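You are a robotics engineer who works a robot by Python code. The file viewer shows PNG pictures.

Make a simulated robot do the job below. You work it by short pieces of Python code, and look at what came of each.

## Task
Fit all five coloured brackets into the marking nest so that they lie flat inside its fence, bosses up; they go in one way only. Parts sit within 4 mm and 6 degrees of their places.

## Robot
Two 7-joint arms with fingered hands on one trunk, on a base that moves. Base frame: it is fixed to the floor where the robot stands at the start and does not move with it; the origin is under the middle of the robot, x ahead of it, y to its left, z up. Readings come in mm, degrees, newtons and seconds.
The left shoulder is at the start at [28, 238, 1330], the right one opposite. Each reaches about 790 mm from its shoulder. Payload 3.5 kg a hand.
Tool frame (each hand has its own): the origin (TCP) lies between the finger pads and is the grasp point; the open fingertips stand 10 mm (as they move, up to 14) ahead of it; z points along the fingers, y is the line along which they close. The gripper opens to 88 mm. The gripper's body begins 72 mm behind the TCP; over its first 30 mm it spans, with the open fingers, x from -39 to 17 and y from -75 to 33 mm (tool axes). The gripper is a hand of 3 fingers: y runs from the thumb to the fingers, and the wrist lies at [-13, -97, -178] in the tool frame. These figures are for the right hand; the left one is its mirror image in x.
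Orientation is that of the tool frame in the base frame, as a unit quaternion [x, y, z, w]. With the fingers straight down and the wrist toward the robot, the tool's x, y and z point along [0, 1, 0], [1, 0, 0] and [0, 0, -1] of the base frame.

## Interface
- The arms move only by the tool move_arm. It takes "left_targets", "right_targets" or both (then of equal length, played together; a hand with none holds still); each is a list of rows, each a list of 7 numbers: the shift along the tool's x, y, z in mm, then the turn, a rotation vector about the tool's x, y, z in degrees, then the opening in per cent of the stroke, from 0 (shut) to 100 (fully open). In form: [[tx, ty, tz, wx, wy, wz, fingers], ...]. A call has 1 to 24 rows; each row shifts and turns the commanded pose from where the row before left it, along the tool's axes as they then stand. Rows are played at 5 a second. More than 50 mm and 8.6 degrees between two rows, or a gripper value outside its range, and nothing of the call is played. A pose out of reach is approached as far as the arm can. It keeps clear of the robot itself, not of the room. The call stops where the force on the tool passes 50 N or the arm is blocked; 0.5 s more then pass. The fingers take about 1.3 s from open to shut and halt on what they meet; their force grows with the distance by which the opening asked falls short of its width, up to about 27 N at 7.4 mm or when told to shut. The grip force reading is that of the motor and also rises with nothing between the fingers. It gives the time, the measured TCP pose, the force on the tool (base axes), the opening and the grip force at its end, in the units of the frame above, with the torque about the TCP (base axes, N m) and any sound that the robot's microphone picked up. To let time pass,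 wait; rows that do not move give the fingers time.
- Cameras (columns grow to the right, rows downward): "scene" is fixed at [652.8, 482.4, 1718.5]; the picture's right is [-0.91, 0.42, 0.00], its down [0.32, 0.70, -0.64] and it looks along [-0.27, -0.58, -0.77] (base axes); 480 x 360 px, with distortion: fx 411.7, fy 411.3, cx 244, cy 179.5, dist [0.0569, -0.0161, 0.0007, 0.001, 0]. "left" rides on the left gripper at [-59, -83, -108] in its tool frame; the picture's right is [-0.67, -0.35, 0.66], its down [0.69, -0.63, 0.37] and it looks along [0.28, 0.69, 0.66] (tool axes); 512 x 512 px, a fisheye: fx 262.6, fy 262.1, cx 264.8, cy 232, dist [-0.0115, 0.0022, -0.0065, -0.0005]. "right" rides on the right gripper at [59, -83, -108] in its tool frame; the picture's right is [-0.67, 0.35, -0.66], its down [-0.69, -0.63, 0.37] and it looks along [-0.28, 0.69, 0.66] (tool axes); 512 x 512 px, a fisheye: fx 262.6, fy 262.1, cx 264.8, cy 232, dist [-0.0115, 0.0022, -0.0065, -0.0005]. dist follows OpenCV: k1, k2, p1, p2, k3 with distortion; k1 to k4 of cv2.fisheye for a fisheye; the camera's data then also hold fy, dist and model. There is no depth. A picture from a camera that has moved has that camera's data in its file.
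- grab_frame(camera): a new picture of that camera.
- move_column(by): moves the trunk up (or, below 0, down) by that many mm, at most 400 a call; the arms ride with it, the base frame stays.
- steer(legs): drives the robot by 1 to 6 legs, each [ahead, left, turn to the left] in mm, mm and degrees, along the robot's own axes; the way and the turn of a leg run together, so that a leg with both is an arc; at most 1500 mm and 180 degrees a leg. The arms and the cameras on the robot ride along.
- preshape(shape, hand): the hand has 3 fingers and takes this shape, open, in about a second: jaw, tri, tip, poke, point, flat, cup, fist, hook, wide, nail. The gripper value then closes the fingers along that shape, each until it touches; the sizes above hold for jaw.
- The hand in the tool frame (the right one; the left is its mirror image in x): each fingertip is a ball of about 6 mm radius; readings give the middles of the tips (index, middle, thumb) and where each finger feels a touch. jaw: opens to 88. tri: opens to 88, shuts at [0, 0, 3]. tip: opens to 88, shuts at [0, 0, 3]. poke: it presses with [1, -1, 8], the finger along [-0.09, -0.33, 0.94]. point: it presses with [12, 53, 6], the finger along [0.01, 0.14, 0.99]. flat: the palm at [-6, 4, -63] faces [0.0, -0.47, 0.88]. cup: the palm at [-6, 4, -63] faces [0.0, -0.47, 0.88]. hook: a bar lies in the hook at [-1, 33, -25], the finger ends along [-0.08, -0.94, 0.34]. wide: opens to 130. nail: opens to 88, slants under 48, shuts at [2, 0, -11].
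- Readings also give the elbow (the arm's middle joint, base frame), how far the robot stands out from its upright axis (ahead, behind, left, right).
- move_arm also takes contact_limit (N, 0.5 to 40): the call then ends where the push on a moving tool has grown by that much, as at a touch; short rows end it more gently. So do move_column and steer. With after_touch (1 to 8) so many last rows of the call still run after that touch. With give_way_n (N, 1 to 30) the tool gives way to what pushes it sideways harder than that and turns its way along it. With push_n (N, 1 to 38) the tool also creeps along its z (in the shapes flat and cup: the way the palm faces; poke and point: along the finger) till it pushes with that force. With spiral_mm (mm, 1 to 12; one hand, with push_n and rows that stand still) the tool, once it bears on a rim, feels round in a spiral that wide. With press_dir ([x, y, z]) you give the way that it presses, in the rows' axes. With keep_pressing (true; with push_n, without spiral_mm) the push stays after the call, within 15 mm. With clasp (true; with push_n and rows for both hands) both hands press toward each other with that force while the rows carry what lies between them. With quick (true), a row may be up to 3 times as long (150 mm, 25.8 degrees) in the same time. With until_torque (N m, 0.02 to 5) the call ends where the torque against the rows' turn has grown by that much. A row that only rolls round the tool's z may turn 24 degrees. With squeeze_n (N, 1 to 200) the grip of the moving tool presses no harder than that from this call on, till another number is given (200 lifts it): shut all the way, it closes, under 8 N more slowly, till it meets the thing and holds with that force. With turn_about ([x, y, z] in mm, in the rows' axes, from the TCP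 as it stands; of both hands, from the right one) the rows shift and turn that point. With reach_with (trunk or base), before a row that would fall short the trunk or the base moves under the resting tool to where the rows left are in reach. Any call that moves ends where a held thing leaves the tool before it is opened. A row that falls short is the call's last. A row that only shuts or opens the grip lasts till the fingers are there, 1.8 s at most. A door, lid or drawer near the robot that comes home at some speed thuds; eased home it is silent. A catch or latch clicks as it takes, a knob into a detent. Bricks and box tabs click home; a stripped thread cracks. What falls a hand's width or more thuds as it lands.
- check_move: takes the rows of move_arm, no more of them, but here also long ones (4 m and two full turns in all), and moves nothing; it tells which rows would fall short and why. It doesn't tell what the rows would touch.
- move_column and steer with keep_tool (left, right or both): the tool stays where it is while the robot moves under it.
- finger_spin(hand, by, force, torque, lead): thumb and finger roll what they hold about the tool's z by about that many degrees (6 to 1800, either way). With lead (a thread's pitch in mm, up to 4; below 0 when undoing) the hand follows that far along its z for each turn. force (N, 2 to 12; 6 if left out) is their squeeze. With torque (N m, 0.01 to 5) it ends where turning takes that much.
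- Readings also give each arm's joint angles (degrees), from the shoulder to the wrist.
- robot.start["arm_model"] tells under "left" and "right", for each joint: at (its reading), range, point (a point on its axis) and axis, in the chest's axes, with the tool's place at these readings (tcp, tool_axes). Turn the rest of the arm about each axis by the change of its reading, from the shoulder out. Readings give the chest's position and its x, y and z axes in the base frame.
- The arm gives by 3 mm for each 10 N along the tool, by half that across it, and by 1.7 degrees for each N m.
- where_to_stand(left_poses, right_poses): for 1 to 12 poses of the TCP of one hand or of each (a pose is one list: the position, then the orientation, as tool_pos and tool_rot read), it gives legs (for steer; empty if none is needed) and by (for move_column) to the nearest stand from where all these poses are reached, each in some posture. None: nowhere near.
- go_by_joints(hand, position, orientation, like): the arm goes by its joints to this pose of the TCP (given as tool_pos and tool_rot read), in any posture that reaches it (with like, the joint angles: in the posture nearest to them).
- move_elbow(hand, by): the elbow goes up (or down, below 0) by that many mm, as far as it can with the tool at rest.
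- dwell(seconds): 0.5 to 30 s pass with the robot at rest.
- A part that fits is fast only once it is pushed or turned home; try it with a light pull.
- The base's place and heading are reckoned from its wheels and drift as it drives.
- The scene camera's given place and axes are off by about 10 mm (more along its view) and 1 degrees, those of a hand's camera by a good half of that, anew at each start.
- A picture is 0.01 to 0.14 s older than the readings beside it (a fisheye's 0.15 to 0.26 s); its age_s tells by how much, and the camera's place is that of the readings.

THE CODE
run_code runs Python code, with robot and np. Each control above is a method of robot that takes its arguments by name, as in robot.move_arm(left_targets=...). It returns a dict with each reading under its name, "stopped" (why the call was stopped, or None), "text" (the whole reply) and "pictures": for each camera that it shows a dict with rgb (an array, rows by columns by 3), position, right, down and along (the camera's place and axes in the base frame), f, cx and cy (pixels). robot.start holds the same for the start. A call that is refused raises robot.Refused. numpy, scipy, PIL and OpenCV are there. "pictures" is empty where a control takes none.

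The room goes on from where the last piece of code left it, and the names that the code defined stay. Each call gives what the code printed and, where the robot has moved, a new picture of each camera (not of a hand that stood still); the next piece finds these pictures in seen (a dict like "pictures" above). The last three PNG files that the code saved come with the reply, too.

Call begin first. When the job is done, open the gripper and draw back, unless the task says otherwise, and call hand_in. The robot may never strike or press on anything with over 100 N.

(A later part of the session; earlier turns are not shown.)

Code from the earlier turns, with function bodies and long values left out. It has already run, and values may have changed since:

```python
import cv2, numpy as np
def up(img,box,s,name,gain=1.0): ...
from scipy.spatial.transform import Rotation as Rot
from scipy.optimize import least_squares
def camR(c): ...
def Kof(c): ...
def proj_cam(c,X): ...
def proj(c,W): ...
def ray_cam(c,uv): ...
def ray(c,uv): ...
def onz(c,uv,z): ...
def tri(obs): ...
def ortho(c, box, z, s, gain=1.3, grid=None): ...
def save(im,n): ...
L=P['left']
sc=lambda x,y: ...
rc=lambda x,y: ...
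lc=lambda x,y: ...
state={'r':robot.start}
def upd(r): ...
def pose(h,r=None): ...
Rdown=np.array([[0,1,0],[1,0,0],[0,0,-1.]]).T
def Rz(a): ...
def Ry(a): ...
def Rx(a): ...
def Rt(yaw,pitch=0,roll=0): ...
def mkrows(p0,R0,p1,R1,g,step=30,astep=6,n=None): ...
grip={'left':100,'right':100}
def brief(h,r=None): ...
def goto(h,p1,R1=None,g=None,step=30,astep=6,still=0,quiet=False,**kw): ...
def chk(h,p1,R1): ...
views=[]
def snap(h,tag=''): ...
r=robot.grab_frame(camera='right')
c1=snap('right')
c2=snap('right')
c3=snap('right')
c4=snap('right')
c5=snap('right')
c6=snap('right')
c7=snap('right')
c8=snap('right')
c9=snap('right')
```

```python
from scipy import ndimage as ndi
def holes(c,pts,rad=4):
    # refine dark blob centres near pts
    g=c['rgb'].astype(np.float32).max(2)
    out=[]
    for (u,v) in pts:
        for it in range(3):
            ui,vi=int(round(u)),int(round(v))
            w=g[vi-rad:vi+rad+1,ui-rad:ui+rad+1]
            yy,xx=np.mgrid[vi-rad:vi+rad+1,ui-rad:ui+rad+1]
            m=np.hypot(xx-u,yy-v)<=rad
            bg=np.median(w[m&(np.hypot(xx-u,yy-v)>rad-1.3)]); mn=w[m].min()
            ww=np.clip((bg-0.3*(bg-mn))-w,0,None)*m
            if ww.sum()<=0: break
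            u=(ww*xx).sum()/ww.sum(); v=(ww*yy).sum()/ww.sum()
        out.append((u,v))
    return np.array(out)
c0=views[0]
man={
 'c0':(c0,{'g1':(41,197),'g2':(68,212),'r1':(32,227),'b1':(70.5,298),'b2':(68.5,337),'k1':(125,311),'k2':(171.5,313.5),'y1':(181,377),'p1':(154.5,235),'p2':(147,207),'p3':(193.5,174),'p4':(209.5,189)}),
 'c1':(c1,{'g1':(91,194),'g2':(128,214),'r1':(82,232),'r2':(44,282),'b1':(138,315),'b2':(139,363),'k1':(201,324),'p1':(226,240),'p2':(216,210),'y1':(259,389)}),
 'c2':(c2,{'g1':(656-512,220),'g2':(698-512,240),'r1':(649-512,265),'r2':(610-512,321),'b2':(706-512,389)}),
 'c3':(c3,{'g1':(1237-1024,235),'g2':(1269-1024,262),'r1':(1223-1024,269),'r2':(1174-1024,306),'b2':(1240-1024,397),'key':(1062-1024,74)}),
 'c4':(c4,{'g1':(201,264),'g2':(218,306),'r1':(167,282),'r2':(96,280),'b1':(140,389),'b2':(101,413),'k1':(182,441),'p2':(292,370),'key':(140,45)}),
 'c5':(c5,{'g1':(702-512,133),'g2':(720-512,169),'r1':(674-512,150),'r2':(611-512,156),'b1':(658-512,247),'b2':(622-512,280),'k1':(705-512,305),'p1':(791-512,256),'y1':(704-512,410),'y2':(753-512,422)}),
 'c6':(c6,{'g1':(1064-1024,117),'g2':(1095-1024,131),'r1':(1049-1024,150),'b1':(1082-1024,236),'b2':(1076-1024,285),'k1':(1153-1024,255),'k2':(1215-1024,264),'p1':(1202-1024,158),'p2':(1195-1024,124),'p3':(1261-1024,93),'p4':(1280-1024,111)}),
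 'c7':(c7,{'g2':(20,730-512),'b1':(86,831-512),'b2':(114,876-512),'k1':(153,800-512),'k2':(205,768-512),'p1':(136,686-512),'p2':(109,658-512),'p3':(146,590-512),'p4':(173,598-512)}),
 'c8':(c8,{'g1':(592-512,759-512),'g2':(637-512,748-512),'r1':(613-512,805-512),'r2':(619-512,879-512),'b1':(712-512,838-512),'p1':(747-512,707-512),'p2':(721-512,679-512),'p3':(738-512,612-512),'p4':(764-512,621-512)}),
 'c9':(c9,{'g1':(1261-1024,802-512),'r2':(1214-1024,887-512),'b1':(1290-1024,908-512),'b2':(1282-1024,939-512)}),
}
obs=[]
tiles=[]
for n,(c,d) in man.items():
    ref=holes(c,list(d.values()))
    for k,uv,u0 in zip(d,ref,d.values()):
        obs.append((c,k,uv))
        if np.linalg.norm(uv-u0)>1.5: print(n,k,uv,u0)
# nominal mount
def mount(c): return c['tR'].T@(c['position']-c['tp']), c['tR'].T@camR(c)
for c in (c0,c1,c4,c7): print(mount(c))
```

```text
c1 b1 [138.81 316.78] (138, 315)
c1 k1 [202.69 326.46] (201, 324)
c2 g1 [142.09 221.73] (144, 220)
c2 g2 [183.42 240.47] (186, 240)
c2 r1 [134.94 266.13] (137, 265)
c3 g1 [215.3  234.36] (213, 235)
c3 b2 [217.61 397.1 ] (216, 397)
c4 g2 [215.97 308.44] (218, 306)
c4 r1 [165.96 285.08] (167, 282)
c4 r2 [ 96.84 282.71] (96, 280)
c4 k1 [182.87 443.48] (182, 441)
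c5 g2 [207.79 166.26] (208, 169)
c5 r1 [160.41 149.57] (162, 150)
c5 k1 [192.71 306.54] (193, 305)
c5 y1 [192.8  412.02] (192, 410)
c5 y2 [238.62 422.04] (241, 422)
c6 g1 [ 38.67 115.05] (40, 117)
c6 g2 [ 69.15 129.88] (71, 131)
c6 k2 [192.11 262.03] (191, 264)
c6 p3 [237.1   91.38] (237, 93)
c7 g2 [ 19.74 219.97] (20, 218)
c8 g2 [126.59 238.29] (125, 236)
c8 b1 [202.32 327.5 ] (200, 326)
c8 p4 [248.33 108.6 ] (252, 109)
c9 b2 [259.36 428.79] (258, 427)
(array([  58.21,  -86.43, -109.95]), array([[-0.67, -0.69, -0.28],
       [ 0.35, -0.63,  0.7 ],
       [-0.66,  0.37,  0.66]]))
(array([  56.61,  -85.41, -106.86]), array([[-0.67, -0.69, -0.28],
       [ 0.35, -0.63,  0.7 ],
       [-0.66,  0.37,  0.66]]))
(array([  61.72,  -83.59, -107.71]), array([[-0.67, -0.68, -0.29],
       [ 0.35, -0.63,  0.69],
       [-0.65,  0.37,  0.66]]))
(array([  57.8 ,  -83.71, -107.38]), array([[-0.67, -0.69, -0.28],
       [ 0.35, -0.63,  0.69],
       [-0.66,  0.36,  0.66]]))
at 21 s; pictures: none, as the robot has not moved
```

```python
m_t=np.array([59,-83,-108.]); 
M=np.array([[-0.67,0.35,-0.66],[-0.69,-0.63,0.37],[-0.28,0.69,0.66]]).T
m_R=Rot.from_matrix(np.array([mount(c)[1] for c in views if c['h']=='right'])).mean().as_matrix()
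def campose(c,x,mode):
    dR=Rot.from_rotvec(np.radians(x[3:6])).as_matrix()
    if mode=='tcp':
        return c['tp']+c['tR']@(m_t+x[:3]), c['tR']@m_R@dR
    R=camR(c); Rt_=R@m_R.T
    return c['position']+Rt_@x[:3], R@dR
names=sorted(set(k for _,k,_ in obs))
X0=np.array([tri([(c,uv) for c,kk,uv in obs if kk==k])[0] for k in names])
def fit(mode,perview=None):
    cs=[]
    for c,_,_ in obs:
        if not any(c is d for d in cs): cs.append(c)
    idx=[[i for i,d in enumerate(cs) if d is c][0] for c,_,_ in obs]
    nv=len(cs) if perview else 0
    def res(v):
        X=v[6:6+3*len(names)].reshape(-1,3); out=[]; pv=v[6+3*len(names):].reshape(-1,6)
        ps=[]
        for i,c in enumerate(cs):
            p,R=campose(c,v[:6],mode)
            if perview: p=p+pv[i,:3]; R=R@Rot.from_rotvec(np.radians(pv[i,3:])).as_matrix()
            ps.append((p,R))
        for (c,k,uv),i in zip(obs,idx):
            p,R=ps[i]
            out.append((proj_cam(c,(X[names.index(k)]-p)@R)[0]-uv)/0.3)
        out=list(np.ravel(out))+list(v[:3]/6)+list(v[3:6]/1.0)
        if perview: out+=list((pv[:,:3]/perview[0]).ravel())+list((pv[:,3:]/perview[1]).ravel())
        return np.array(out)
    s=least_squares(res,np.r_[np.zeros(6),X0.ravel(),np.zeros(6*nv)],loss='soft_l1',f_scale=2)
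    r=res(s.x)[:2*len(obs)].reshape(-1,2)*.3
    print(mode,perview,'mount',s.x[:6],'rms',np.sqrt((r**2).mean()),'med',np.median(np.abs(r)))
    return s,r
for mode in ('tcp','cam'):
    s,r=fit(mode)
    s,r=fit(mode,(1.0,0.2))
    print({k:np.round(x,1).tolist() for k,x in zip(names,s.x[6:6+3*len(names)].reshape(-1,3))})
    print(s.x[6+3*len(names):].reshape(-1,6))
```

```text
tcp None mount [-3.31  2.99 -0.91 -0.06  0.41 -0.85] rms 0.4576118527289589 med 0.22355702991472984
tcp (1.0, 0.2) mount [-4.42  2.33 -0.16  0.25  0.22 -0.79] rms 0.1276564925230636 med 0.04957521684463018
{'b1': [463.9, -159.5, 933.5], 'b2': [423.4, -187.6, 933.7], 'g1': [526.6, -27.8, 934.5], 'g2': [544.7, -73.5, 934.0], 'k1': [503.5, -226.3, 934.2], 'k2': [545.4, -281.8, 934.2], 'key': [382.8, 262.6, 939.9], 'p1': [617.8, -188.7, 941.6], 'p2': [641.5, -150.6, 944.4], 'p3': [760.5, -161.2, 944.9], 'p4': [767.3, -202.0, 941.6], 'r1': [488.9, -53.7, 933.6], 'r2': [419.6, -60.5, 933.5], 'y1': [475.9, -346.1, 928.4], 'y2': [400.7, -121.1, 1273.2]}
[[-0.84 -0.13  1.8   0.03 -0.01 -0.1 ]
 [ 0.27 -0.71 -0.59 -0.04  0.03 -0.17]
 [-0.38 -0.05  0.37 -0.02 -0.02  0.  ]
 [ 0.33 -0.04 -0.14  0.03  0.01  0.02]
 [ 0.09  0.58 -0.06  0.08  0.03  0.11]
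 [-0.03 -0.04  0.03  0.06  0.02  0.03]
 [ 0.06  0.46  0.02 -0.04  0.14  0.05]
 [ 0.09  0.19 -0.19  0.01 -0.13 -0.12]
 [ 0.48  0.22 -0.41 -0.04 -0.07  0.08]
 [-0.13 -0.5  -0.41 -0.05  0.01  0.07]]
cam None mount [-5.86  5.49  4.36 -0.1  -0.4  -0.99] rms 0.3304260675416395 med 0.19975902708183924
cam (1.0, 0.2) mount [-4.71  1.65  3.74  0.32  0.2  -0.8 ] rms 0.1265124017312656 med 0.057610055593016796
{'b1': [461.4, -160.0, 929.0], 'b2': [420.8, -188.2, 929.1], 'g1': [524.1, -28.0, 930.2], 'g2': [542.3, -73.7, 929.6], 'k1': [501.2, -226.9, 929.5], 'k2': [543.2, -282.6, 929.6], 'key': [379.9, 261.8, 936.5], 'p1': [615.8, -189.1, 937.0], 'p2': [639.5, -150.9, 939.9], 'p3': [759.1, -161.4, 940.3], 'p4': [765.9, -202.3, 936.9], 'r1': [486.4, -53.9, 929.2], 'r2': [417.0, -60.8, 929.0], 'y1': [473.9, -347.8, 921.9], 'y2': [383.8, -82.4, 1314.4]}
[[-0.09  0.08  0.02 -0.1  -0.08 -0.03]
 [ 0.01  0.41  0.15 -0.04 -0.09 -0.  ]
 [-0.09  0.27  0.44  0.02 -0.01  0.05]
 [ 0.34 -0.05 -0.    0.06  0.04  0.07]
 [ 0.55  0.3  -0.04  0.11  0.07 -0.08]
 [-0.33 -0.54  0.3   0.03  0.02 -0.08]
 [-0.22  0.21  0.03 -0.07  0.12 -0.08]
 [ 0.21 -0.33  0.19  0.02  0.01  0.03]
 [-0.1  -0.3  -0.64 -0.02 -0.    0.01]
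 [-0.27 -0.06 -0.47 -0.   -0.07  0.07]]
at 21 s; pictures: none, as the robot has not moved
```

```python
obs=[o for o in obs if o[1]!='y2']
names=sorted(set(k for _,k,_ in obs))
X0=np.array([tri([(c,uv) for c,kk,uv in obs if kk==k])[0] for k in names])
s,r=fit('cam',(0.5,0.1)); xm=s.x[:6].copy()
def cal(c,x=None):
    d=dict(c); p,R=campose(c,xm if x is None else x,'cam'); d['position']=p; d['right'],d['down'],d['along']=R.T; return d
save(ortho(L,(200,1000,-100,900),915,1.1,1.5,50),'a.png')
save(ortho(cal(c7),(200,1000,-700,100),915,1.1,1.5,50),'b.png')
save(ortho(cal(c5),(380,600,-400,0),931,3,1.5,20),'c.png')
```

```text
cam (0.5, 0.1) mount [-4.97  2.03  4.11  0.3   0.14 -0.86] rms 0.1368964163753402 med 0.06776635674204101
at 21 s; pictures: a.png, b.png, c.png
```

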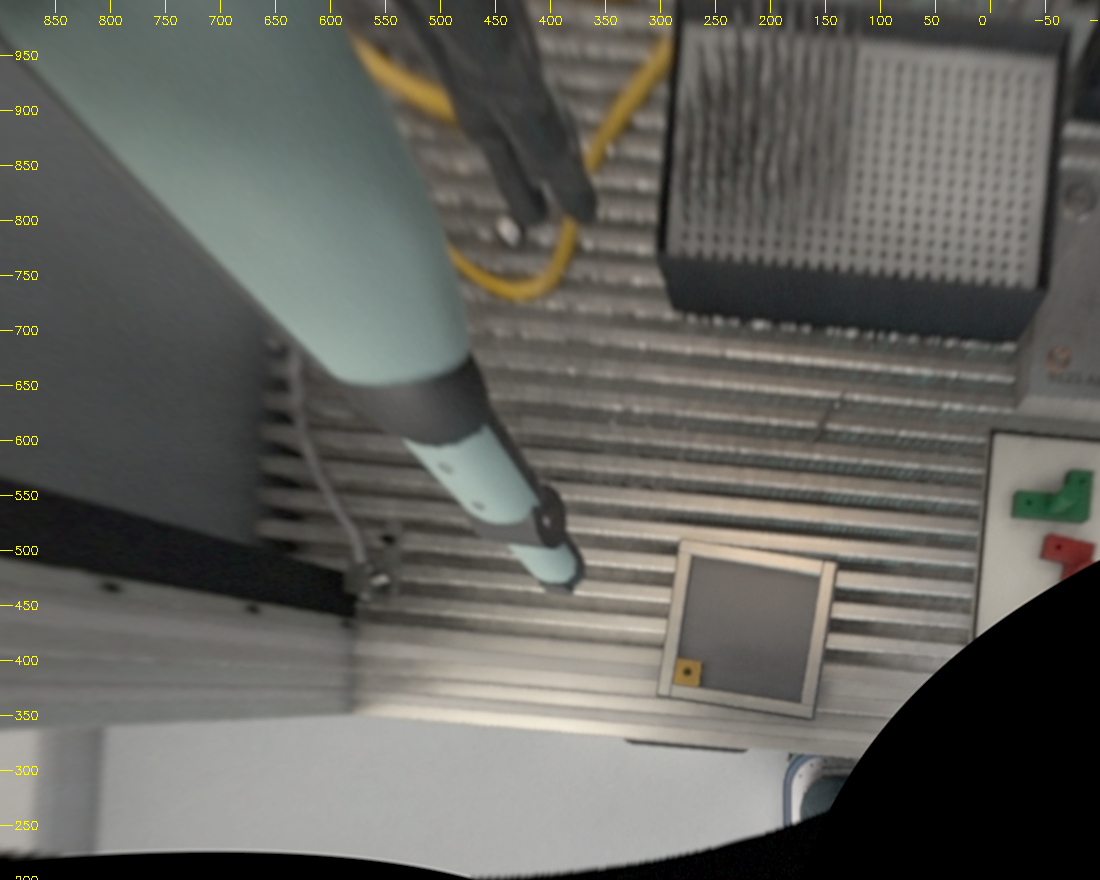

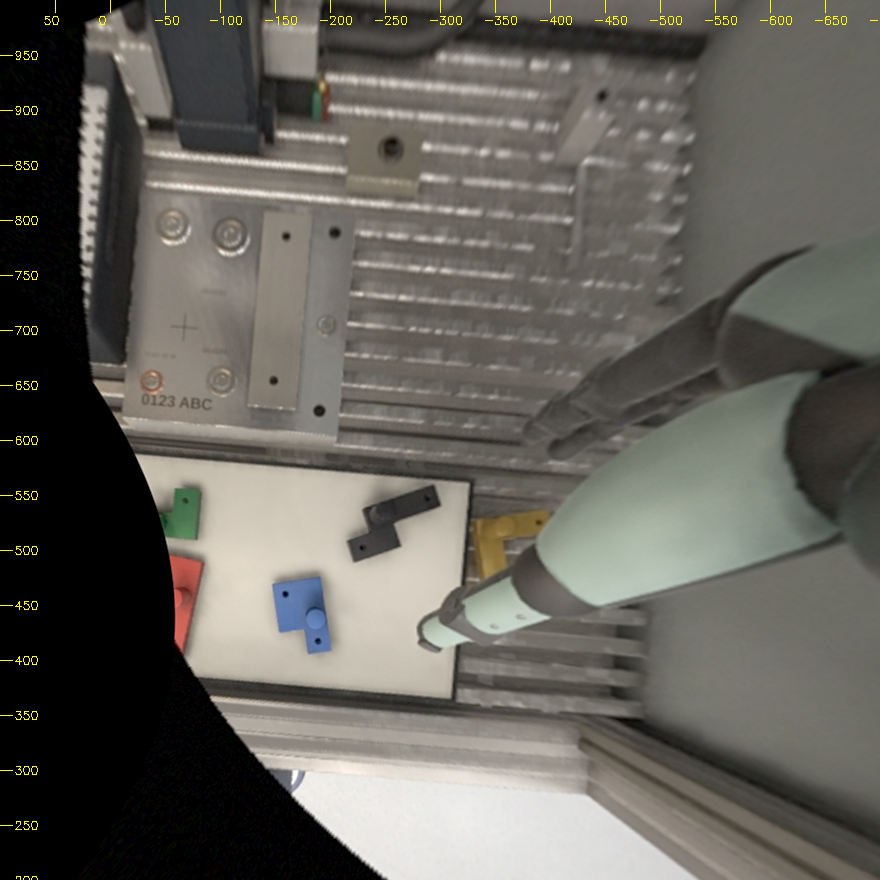

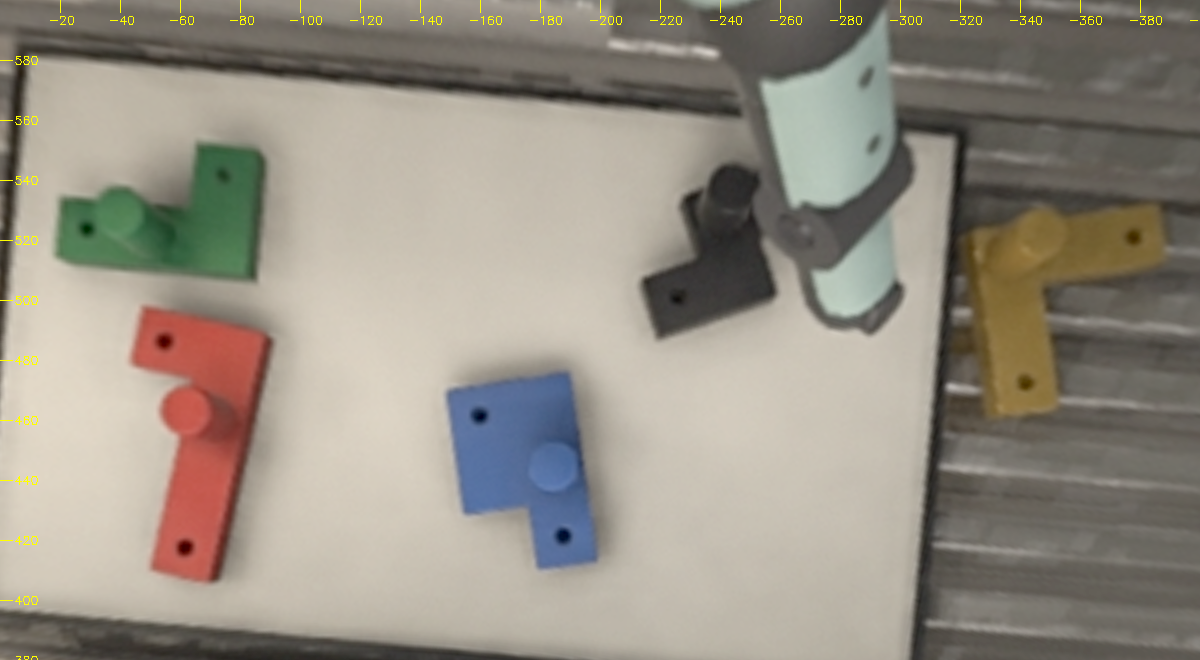

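```python
# cells as (x,y) in cell units, x = ahead, y = left, boss at the origin
def cells(rows,boss): return [(-(r-boss[0]),-(c-boss[1])) for r,l in enumerate(rows) for c,ch in enumerate(l) if ch!='.']
def hl(rows,boss): return [(-(r-boss[0]),-(c-boss[1])) for r,l in enumerate(rows) for c,ch in enumerate(l) if ch=='o']
defs={'green':(['..o','oXX'],(1,1)),'red':(['oX','.X','.X','.o'],(1,1)),'blue':(['oX','XX','.o'],(1,1)),'black':(['.XXo','oX..'],(0,1)),'yellow':(['XXo','X..','o..'],(0,0))}
SH={k:cells(*v) for k,v in defs.items()}; HO={k:hl(*v) for k,v in defs.items()}
def rotc(cs,k):
    for _ in range(k): cs=[(-y,x) for x,y in cs]
    return cs
free=set((x,y) for x in range(5) for y in range(5))-{(0,4)}
sols=[]
def solve(rem,free,acc):
    if not rem: sols.append(acc); return
    n=rem[0]
    for k in range(4):
        cs=rotc(SH[n],k)
        for (x,y) in free:
            s_=set((x+a,y+b) for a,b in cs)
            if s_<=free: solve(rem[1:],free-s_,acc+[(n,k,(x,y),s_)])
solve(list(SH),free,[])
print(len(sols))
for so in sols:
    g=[['#']*5 for _ in range(5)]
    for n,k,b,s_ in so:
        ch={'black':'k'}.get(n,n[0])
        for x,y in s_: g[4-x][4-y]=ch.upper() if (x,y)==b else ch
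        print(n,k*90,b)
    print('\n'.join(''.join(r) for r in g))
for p,R in [([430,380,1180],Rt(0)),([450,400,1150],Rt(-30)),([450,380,1150],Rt(-45,10))]:
    print(chk('left',p,R))
```

```text
1
green 90 (3, 3)
red 270 (0, 1)
blue 0 (3, 0)
black 90 (2, 2)
yellow 90 (1, 4)
ggkbb
yGkbB
ygKkb
Yyykr
#rrRr
every row is in reach
left fingertips at the last pose, as now bent (base frame): [[478.0, 374.0, 1181.0], [479.0, 388.0, 1180.0], [379.0, 379.0, 1182.0]]
every row is in reach
left fingertips at the last pose, as now bent (base frame): [[489.0, 371.0, 1151.0], [496.0, 382.0, 1150.0], [405.0, 424.0, 1152.0]]
every row is in reach
left fingertips at the last pose, as now bent (base frame): [[479.0, 342.0, 1142.0], [489.0, 351.0, 1141.0], [414.0, 414.0, 1160.0]]
at 21 s; pictures: scene
```

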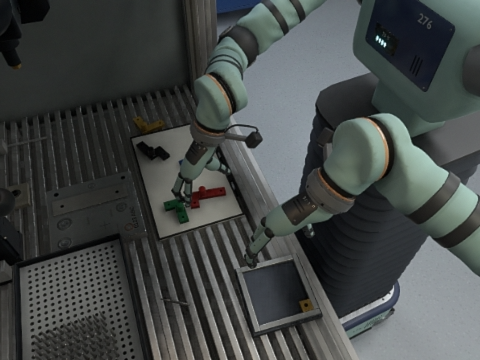

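```python
goto('left',[440,390,1170],Rt(-10),contact_limit=None) if False else goto('left',[440,390,1170],Rt(-10))
print(state['r']['left_elbow'],state['r']['stands out'])
snap('left')
for y in (-30,0,30,60,90,110,130): print(y,chk('right',[440,230,960],Rt(y)))
```

```text
left t 23.1 pos [ 439.1  389.4 1172. ] ypr [-9.98 -0.03 -0.32] F [-0.1, 0.2, -0.1] M [0.02, 0.01, -0.01] w 87.9 gf 0.2 stop None
[86.9, 534.8, 1285.3] [553.0, 230.0, 604.0, 309.0]
-30 right hand would fall short: row 6, 7 (row 6: the arm would meet the robot's body; short by 35.0 mm and 6.0 degrees; no clear posture reaches the last pose from here; it does with the base 71.0 mm ahead and 71.0 to the left and the trunk moved by -150.0; with reach_with the robot looks for a place from which the rows are in reach)
right fingertips at the last pose, as now bent (base frame): [[485.0, 209.0, 957.0], [479.0, 197.0, 957.0], [397.0, 255.0, 958.0]]
0 right hand would fall short: row 7 (row 7: the arm would meet the robot's body; short by 31.0 mm and 2.0 degrees; the last pose is in reach with the trunk moved by -100.0 mm; with reach_with the robot looks for a place from which the rows are in reach)
right fingertips at the last pose, as now bent (base frame): [[489.0, 234.0, 957.0], [490.0, 220.0, 957.0], [390.0, 230.0, 958.0]]
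30 every row is in reach
right fingertips at the last pose, as now bent (base frame): [[480.0, 258.0, 957.0], [488.0, 246.0, 956.0], [397.0, 204.0, 959.0]]
60 every row is in reach
right fingertips at the last pose, as now bent (base frame): [[461.0, 274.0, 957.0], [473.0, 268.0, 956.0], [415.0, 186.0, 959.0]]
90 right hand would fall short: row 11 (row 11: the arm is stretched; short by 10.0 mm and 3.0 degrees; the last pose is in reach with the trunk moved by -150.0 mm; with reach_with the robot looks for a place from which the rows are in reach)
right fingertips at the last pose, as now bent (base frame): [[435.0, 278.0, 957.0], [449.0, 279.0, 956.0], [440.0, 179.0, 958.0]]
110 right hand would fall short: row 12, 13 (row 12: the arm is stretched; short by 16.0 mm and 7.0 degrees; the last pose is in reach with the trunk moved by -200.0 mm; with reach_with the robot looks for a place from which the rows are in reach)
right fingertips at the last pose, as now bent (base frame): [[419.0, 274.0, 957.0], [432.0, 280.0, 956.0], [457.0, 182.0, 959.0]]
130 right hand would fall short: row 13, 14, 15, 16 (row 13: the arm is stretched; short by 12.0 mm and 6.0 degrees; the last pose is in reach with the trunk moved by -200.0 mm; with reach_with the robot looks for a place from which the rows are in reach)
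right fingertips at the last pose, as now bent (base frame): [[405.0, 264.0, 957.0], [415.0, 274.0, 956.0], [473.0, 191.0, 959.0]]
at 24 s; pictures: scene, left
```

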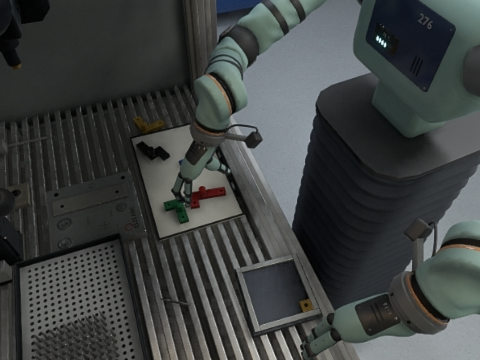

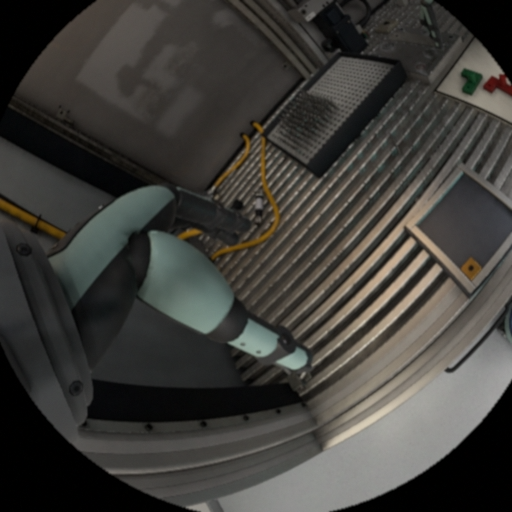

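```python
r=upd(robot.move_column(by=-130,keep_tool='both')); print(r['text'])
for y in (-10,10,30,60,90,110): print(y,chk('right',[440,230,950],Rt(y))[:200])
```

```text
clock: 26.2
left_tool_pos: [440.0, 389.0, 1171.4]
left_tool_rot: [0.766, 0.643, -0.001, 0.002]
left_ft_force: [-0.6, 0.6, 0.2]
left_moment: [-0.02, 0.01, 0.0]
left_gripper_width: 87.9
left_finger_force: 0.0
left_shape: jaw
left_fingertips: [[-5.6, 49.3, 1.8], [9.2, 49.7, 2.7], [0.0, -50.1, 1.7]]
left_joint angles: [28.1, 96.9, 4.2, 111.2, 120.8, -90.7, 47.8]
left_elbow: [101.0, 532.8, 1242.2]
right_tool_pos: [481.3, 20.7, 1081.2]
right_tool_rot: [0.636, 0.761, -0.098, -0.084]
right_ft_force: [0.1, 0.4, 0.4]
right_moment: [0.02, 0.01, -0.02]
right_gripper_width: 87.7
right_finger_force: 0.1
right_shape: jaw
right_fingertips: [[5.2, 48.8, 2.0], [-8.6, 49.8, 2.6], [-0.2, -49.5, 0.9]]
right_joint angles: [79.2, 19.8, -40.2, 92.7, 108.8, -143.4, 115.1]
right_elbow: [358.4, -242.0, 1141.6]
trunk travel left (down, up): [-267.0, 187.0]
robot x, y, heading: [-0.9, 1.9, -0.0]
stands out: [553.0, 230.0, 601.0, 312.0]
chest position: [0.8, 1.9, 1191.4]
chest axes: [[0.9954, -0.0001, -0.096], [0.0, 1.0, -0.0016], [0.096, 0.0016, 0.9954]]
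-10 right hand would fall short: row 7 (row 7: the arm would meet the robot's body; short by 9.0 mm and 1.0 degrees; no clear posture reaches the last pose from here; it does with the base 71.0 mm ahead a
10 every row is in reach
right fingertips at the last pose, as now bent (base frame): [[488.0, 243.0, 947.0], [491.0, 229.0, 946.0], [391.0, 221.0, 948.0]]
30 every row is in reach
right fingertips at the last pose, as now bent (base frame): [[480.0, 258.0, 947.0], [488.0, 247.0, 946.0], [397.0, 205.0, 948.0]]
60 every row is in reach
right fingertips at the last pose, as now bent (base frame): [[461.0, 275.0, 947.0], [473.0, 268.0, 946.0], [415.0, 187.0, 948.0]]
90 every row is in reach
right fingertips at the last pose, as now bent (base frame): [[436.0, 279.0, 947.0], [450.0, 280.0, 946.0], [440.0, 180.0, 948.0]]
110 every row is in reach
right fingertips at the last pose, as now bent (base frame): [[419.0, 274.0, 947.0], [432.0, 280.0, 946.0], [457.0, 183.0, 948.0]]
at 26 s; pictures: scene
```

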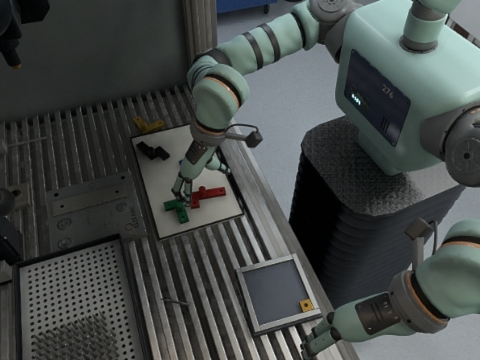

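```python
goto('right',[470,130,1040],Rt(20,5)); n1=snap('right')
goto('right',[450,190,1010],Rt(45,5)); n2=snap('right')
goto('right',[430,220,1010],Rt(80,5)); n3=snap('right')
goto('right',[480,200,1000],Rt(25,0)); n4=snap('right')
print(state['r']['text'])
save(np.vstack([np.hstack([n1['rgb'],n2['rgb']]),np.hstack([n3['rgb'],n4['rgb']])]),'a.png')
box=(340,520,120,310)
save(np.vstack([np.hstack([ortho(cal(c),box,936,3.5,1.2,20) for c in cc]) for cc in ((n1,n2),(n3,n4))]),'b.png')
```

```text
right t 27.5 pos [ 470.3  129.2 1039.7] ypr [19.88  4.89 -0.21] F [-0.2, -0.3, 0.3] M [0.01, -0.05, 0.01] w 87.8 gf 0.1 stop None
right t 29.6 pos [ 449.4  190.6 1008.7] ypr [45.04  5.13  0.11] F [-0.3, 0.3, -1.1] M [0.02, 0.01, 0.03] w 87.8 gf 0.0 stop None
right t 31.6 pos [ 430.2  221.  1010.9] ypr [80.    4.94 -0.09] F [-0.5, 0.4, -0.3] M [-0.02, -0.03, -0.01] w 87.8 gf 0.1 stop None
right t 34.4 pos [480.8 199.5 996.6] ypr [25.16  0.4   0.42] F [0.0, -0.9, -0.5] M [0.01, -0.02, -0.01] w 87.8 gf 0.0 stop None
clock: 34.9
left_tool_pos: [439.0, 388.5, 1170.9]
left_tool_rot: [0.766, 0.643, -0.002, 0.002]
left_ft_force: [-0.8, -0.6, 0.3]
left_mean force: [0.14, 0.39, 0.12]
left_moment: [0.0, -0.01, 0.03]
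left_gripper_width: 87.9
left_finger_force: 0.0
left_shape: jaw
left_fingertips: [[-5.6, 49.3, 1.8], [9.2, 49.7, 2.7], [0.0, -50.1, 1.7]]
left_joint angles: [28.3, 96.9, 4.0, 111.3, 120.8, -90.7, 47.9]
left_elbow: [103.6, 530.4, 1242.6]
right_tool_pos: [480.8, 199.1, 996.5]
right_tool_rot: [0.534, 0.845, 0.0, -0.004]
right_ft_force: [-0.2, -0.3, 0.4]
right_mean force: [0.02, -0.16, 0.41]
right_moment: [-0.01, 0.03, -0.02]
right_gripper_width: 87.8
right_finger_force: 0.0
right_shape: jaw
right_fingertips: [[5.2, 48.8, 2.0], [-8.6, 49.8, 2.6], [-0.2, -49.5, 0.9]]
right_joint angles: [84.9, 0.8, -59.7, 72.6, 68.8, -96.1, 86.9]
right_elbow: [335.8, -134.7, 1136.6]
trunk travel left (down, up): [-267.0, 187.0]
robot x, y, heading: [-0.9, 1.9, -0.0]
stands out: [546.0, 230.0, 601.0, 310.0]
chest position: [1.0, 2.7, 1192.1]
chest axes: [[0.9953, -0.0002, -0.0966], [0.0, 1.0, -0.0022], [0.0966, 0.0021, 0.9953]]
at 35 s; pictures: scene, right, a.png, b.png
```

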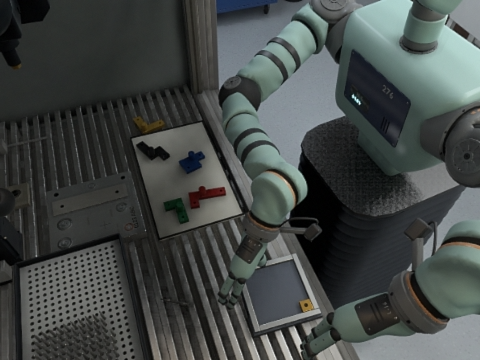

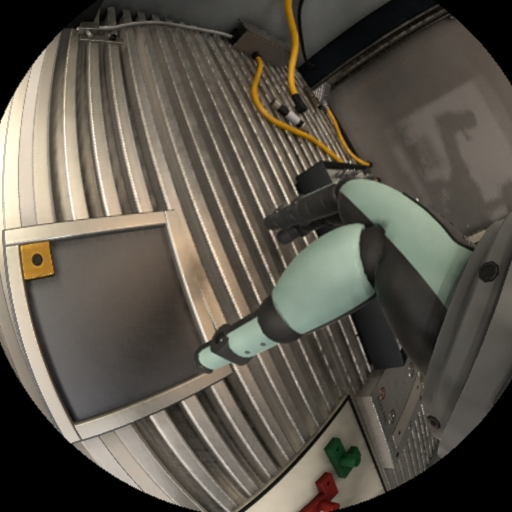

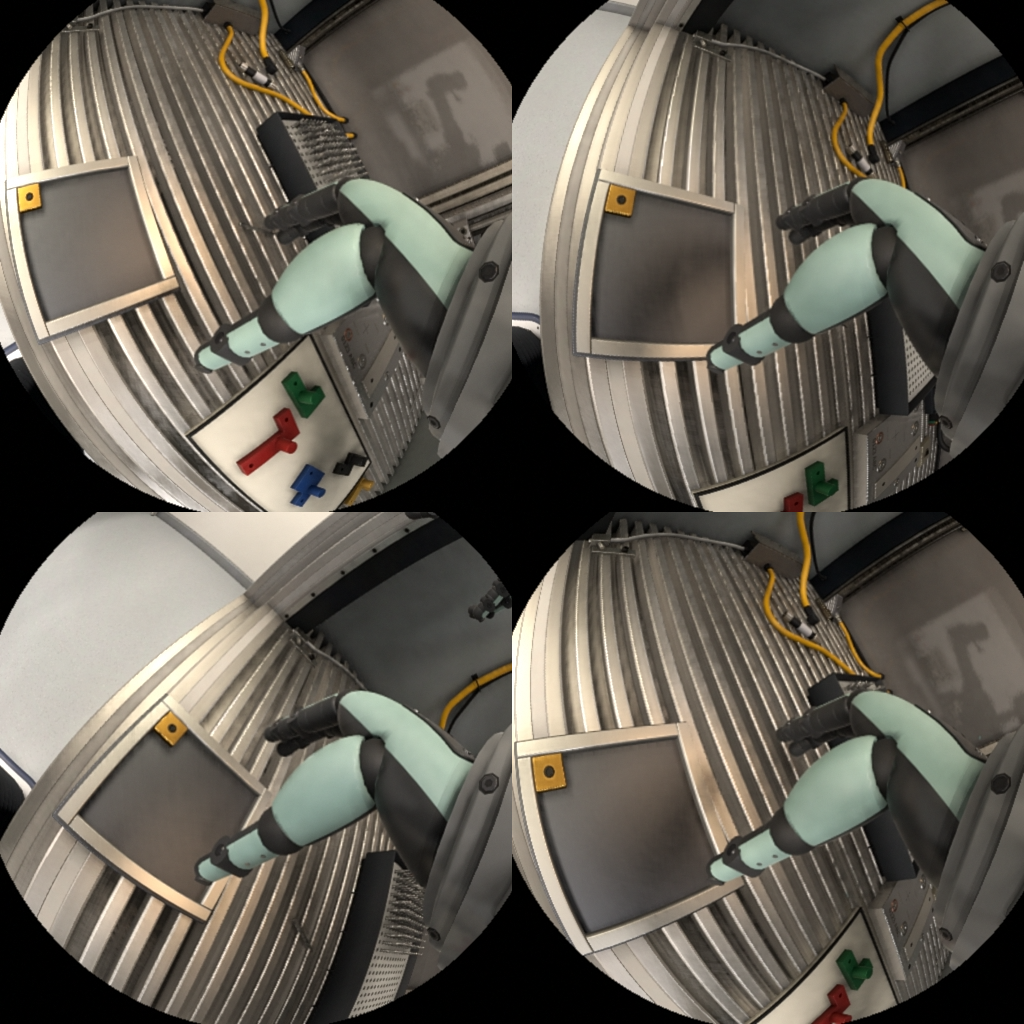

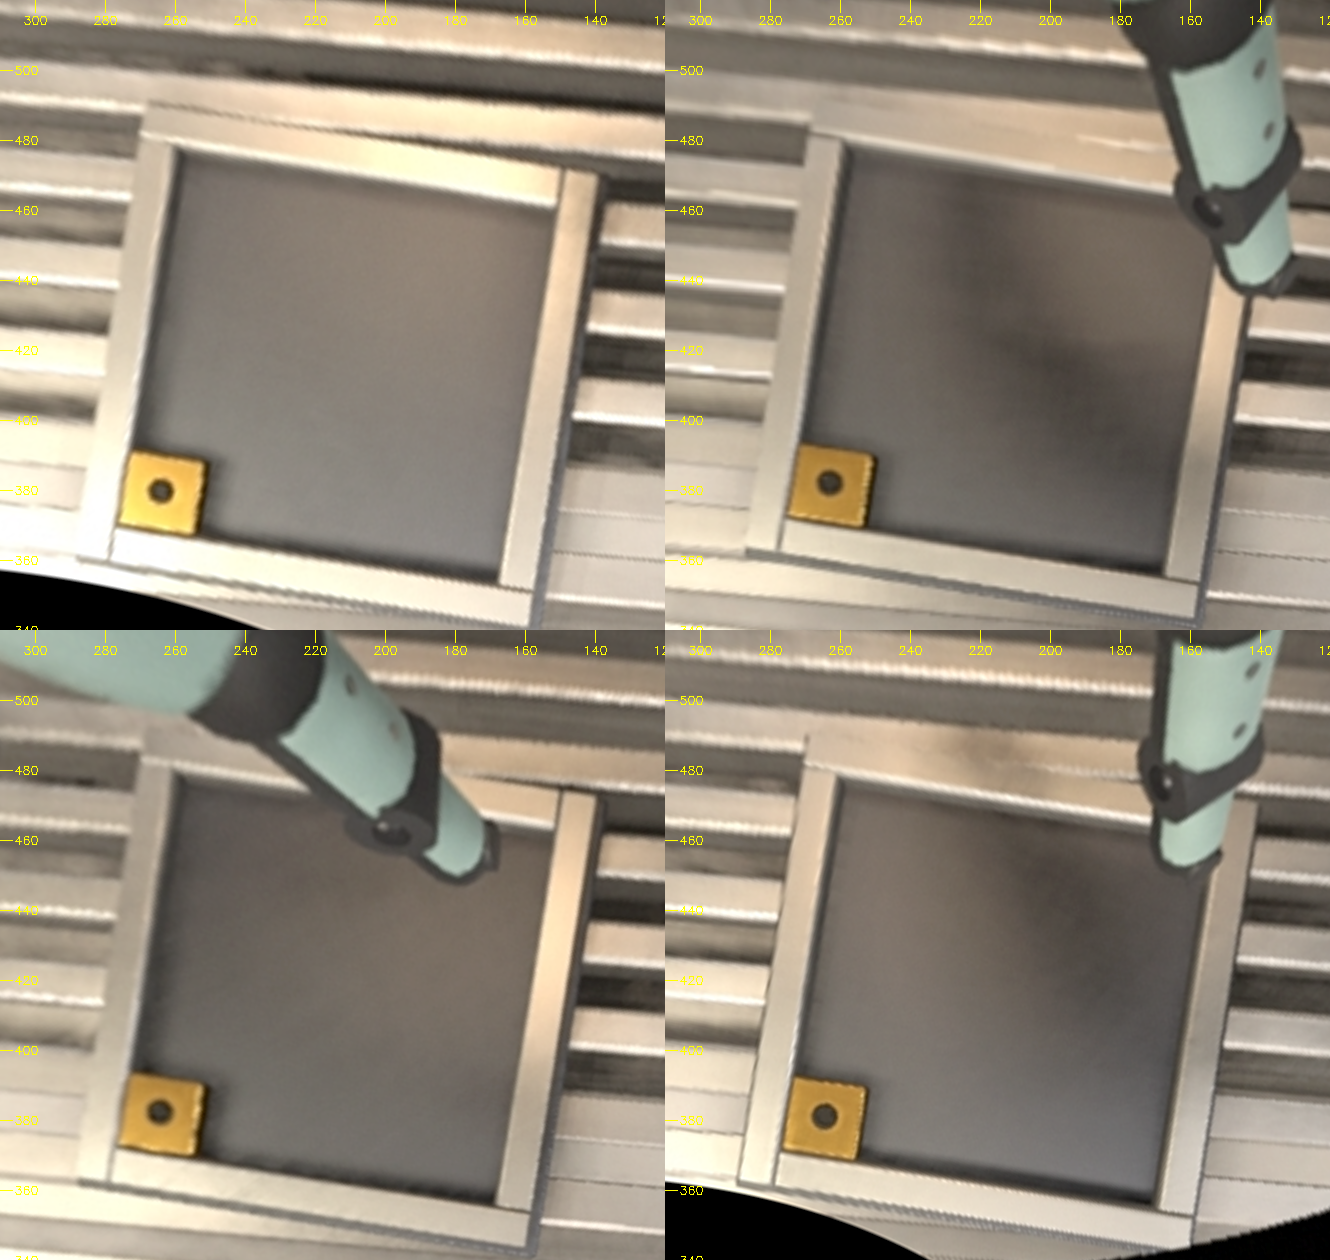

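```python
def ortho2(c,ctr,yaw,half,z,s,gain=1.2):
    n=int(2*half*s); a=half-(np.arange(n)+.5)/s
    V,U=np.meshgrid(a,a)
    W=np.c_[U.ravel(),V.ravel(),np.zeros(U.size)]@Rz(yaw).T+np.array([ctr[0],ctr[1],z])
    uv=proj(c,W).astype(np.float32)
    im=cv2.remap(c['rgb'],uv[:,0].reshape(U.shape),uv[:,1].reshape(U.shape),cv2.INTER_CUBIC)
    return (255*(im/255.)**(1/gain)).astype(np.uint8)
ims=[ortho2(cal(c),(417.5,213.5),-8,75,936,5,1.0) for c in (n1,n2,n3,n4)]
save(np.vstack([np.hstack(ims[:2]),np.hstack(ims[2:])]),'a.png')
```

```text
at 35 s; pictures: a.png
```

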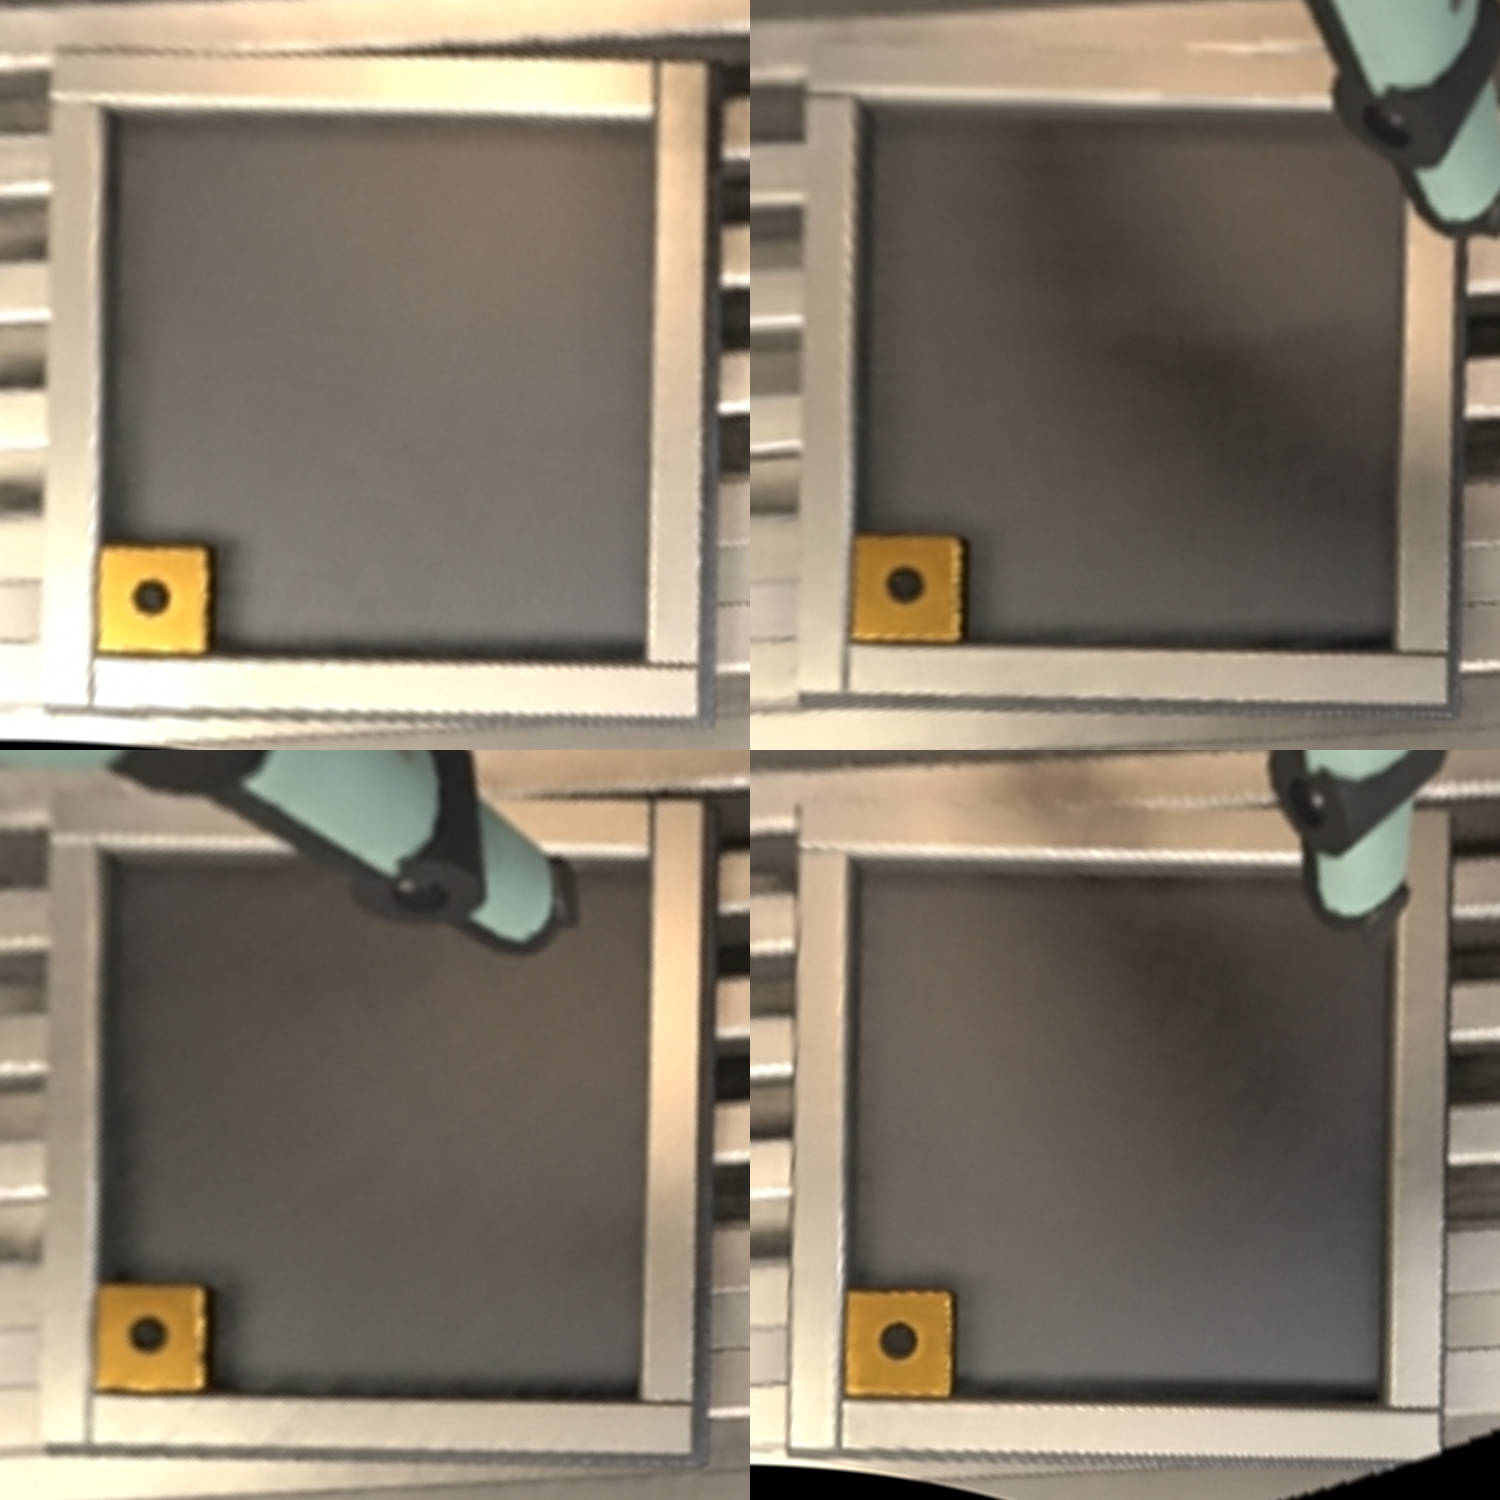

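```python
goto('right',[480,60,1050],Rt(30,0))
def setg(h,g,n=1,**kw):
    grip[h]=g
    r=upd(robot.move_arm(**{h+'_targets':[[0,0,0,0,0,0,g]]*n},**kw)); return r
ims=[]
for sh in ('jaw','tri'):
    upd(robot.preshape(shape=sh,hand='right'))
    for g in (45,30,18):
        r=setg('right',g); print(sh,g,r['right_gripper_width'],r['right_fingertips'])
        c=snap('right',f'{sh}{g}'); ims.append(cv2.resize(c['rgb'][150:400,160:410],None,fx=2,fy=2,interpolation=cv2.INTER_CUBIC))
save(np.vstack([np.hstack(ims[:3]),np.hstack(ims[3:])]),'a.png')
```

```text
right t 36.7 pos [ 478.5   60.4 1052.8] ypr [30.   -0.03 -0.51] F [0.2, -0.4, 0.4] M [-0.01, -0.01, 0.01] w 87.8 gf 0.0 stop None
jaw 45 38.8 [[4.6, 25.5, 3.7], [-8.5, 26.0, 3.1], [-0.3, -25.9, 3.4]]
jaw 30 25.6 [[5.4, 18.9, 3.3], [-9.5, 20.4, 2.9], [-0.3, -19.4, 3.1]]
jaw 18 16.7 [[5.1, 11.3, 2.6], [-8.6, 14.0, 2.3], [0.3, -12.0, 1.6]]
tri 45 38.3 [[6.8, 23.8, 3.0], [-6.3, 25.1, 2.3], [0.3, -23.7, 1.8]]
tri 30 24.7 [[7.0, 18.1, 2.7], [-7.3, 18.8, 3.4], [0.6, -19.7, 2.5]]
tri 18 15.2 [[6.6, 13.5, 3.6], [-7.1, 12.8, 2.8], [-0.2, -13.1, 2.2]]
at 49 s; pictures: scene, right, a.png
```

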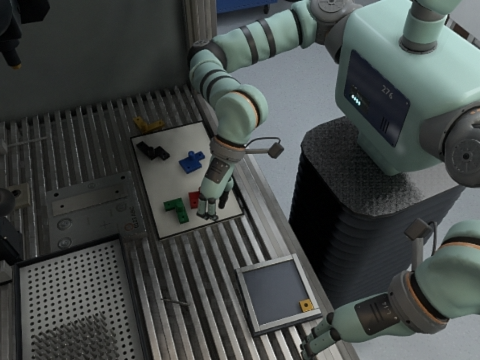

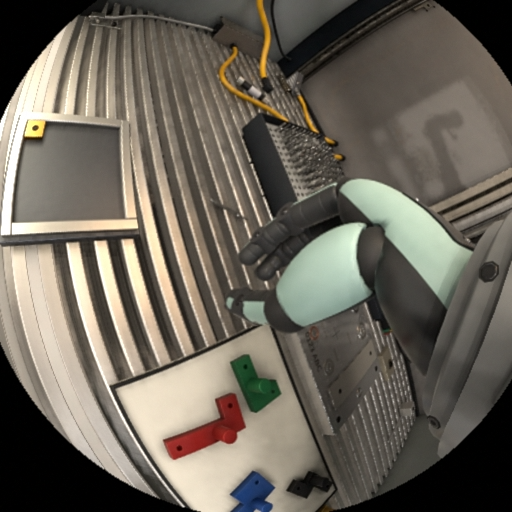

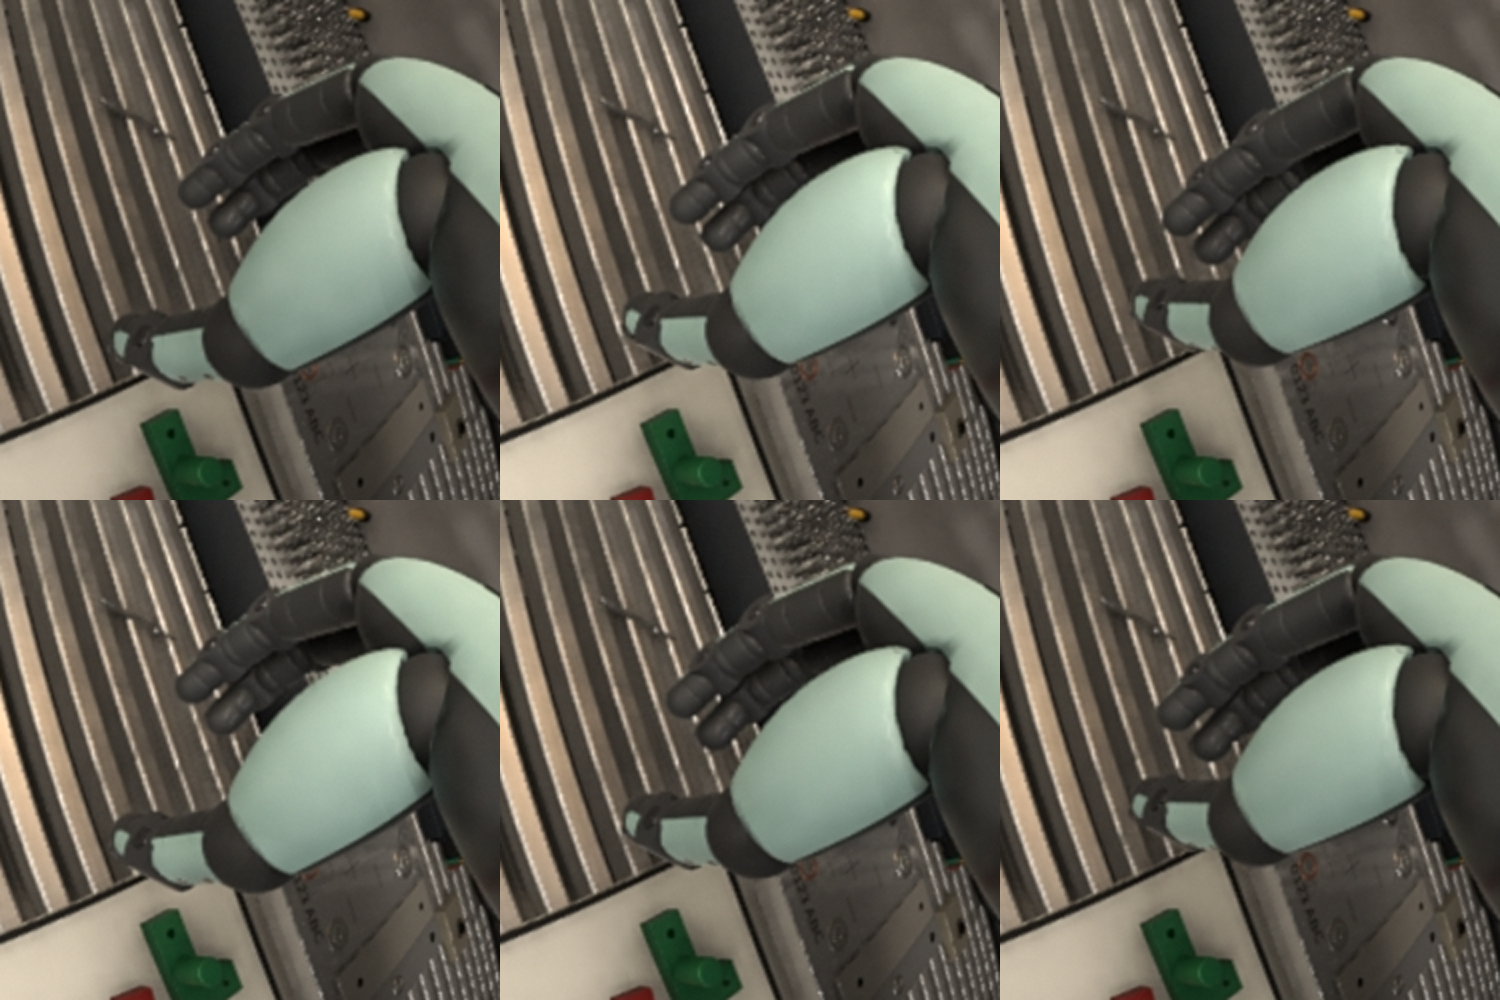

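```python
def toolcam(x=None,c=None):
    x=xm if x is None else x
    d=dict(c or views[-1]); R=m_R@Rot.from_rotvec(np.radians(x[3:6])).as_matrix()
    d['position']=m_t+x[:3]; d['right'],d['down'],d['along']=R.T; return d
def zoom(c,box,s,gain=1.3):
    x0,y0,x1,y1=box
    im=cv2.resize(c['rgb'][y0:y1,x0:x1],None,fx=s,fy=s,interpolation=cv2.INTER_CUBIC)
    return (255*(im/255.)**(1/gain)).astype(np.uint8)
def z2(uv,box,s): return (np.array(uv)-np.array(box[:2])+.5)*s-.5
ims=[]
for c in views[-3:]:
    box=(200,210,310,350); im=zoom(c,box,5,1.6)
    for x,col in ((xm,(255,0,0)),(np.zeros(6),(0,0,255))):
        tc=toolcam(x)
        for t in c['tips']:
            uv=z2(proj(tc,np.array(t))[0],box,5); rr=6/np.linalg.norm(np.array(t)-tc['position'])*262*5
            cv2.circle(im,tuple(int(round(a)) for a in uv),int(rr),col,1)
    ims.append(im)
save(np.hstack(ims),'a.png')
setg('right',100)
goto('right',[520,-30,1000],Rt(0,0)); q1=snap('right')
goto('right',[500,-90,1000],Rt(-20,0)); q2=snap('right')
goto('right',[490,-90,1000],Rt(40,0)); q3=snap('right')
goto('right',[490,-210,1000],Rt(30,0)); q4=snap('right')
goto('right',[540,-280,1000],Rt(-10,0)); q5=snap('right')
print(state['r']['right_elbow'],state['r']['right_joint angles'])
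save(np.vstack([np.hstack([q1['rgb'],q2['rgb'],q3['rgb']]),np.hstack([q4['rgb'],q5['rgb'],q5['rgb']*0])]),'b.png')
```

```text
right t 55.6 pos [520.1 -30.1 998.7] ypr [-0.24  0.08 -0.08] F [0.7, -0.5, 0.2] M [0.01, -0.04, 0.02] w 78.7 gf 0.1 stop None
right t 57.8 pos [ 500.   -88.6 1002.7] ypr [-20.04  -0.09  -0.07] F [-0.6, -0.6, 1.5] M [0.03, -0.03, 0.0] w 78.7 gf 0.0 stop None
right t 61.4 pos [ 496.   -71.3 1001.6] ypr [7.22 0.15 0.17] F [0.4, -0.3, -0.2] M [-0.02, -0.01, 0.01] w 78.7 gf 0.0 stop stopped in row 6 (right hand): the arm was blocked (forearm on something outside); the commanded pose is now the measured one
right t 63.1 pos [ 495.9  -74.2 1001.5] ypr [8.6  0.32 0.02] F [-0.3, 0.2, -0.6] M [-0.02, 0.04, -0.03] w 78.7 gf 0.0 stop stopped in row 2 (right hand): the arm was blocked (forearm on something outside); the commanded pose is now the measured one
right t 64.8 pos [ 495.1  -72.4 1001.3] ypr [8.6  0.15 0.17] F [0.0, -1.1, -0.8] M [-0.03, -0.02, 0.03] w 78.7 gf 0.0 stop stopped in row 2 (right hand): the arm was blocked (forearm on something outside); the commanded pose is now the measured one
[318.1, -374.5, 1121.8] [67.5, 44.6, -53.5, 115.1, 79.1, -107.7, 101.1]
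at 66 s; hardest press of base, trunk or arm so far: 53 N; pictures: scene, right, left, a.png, b.png
```

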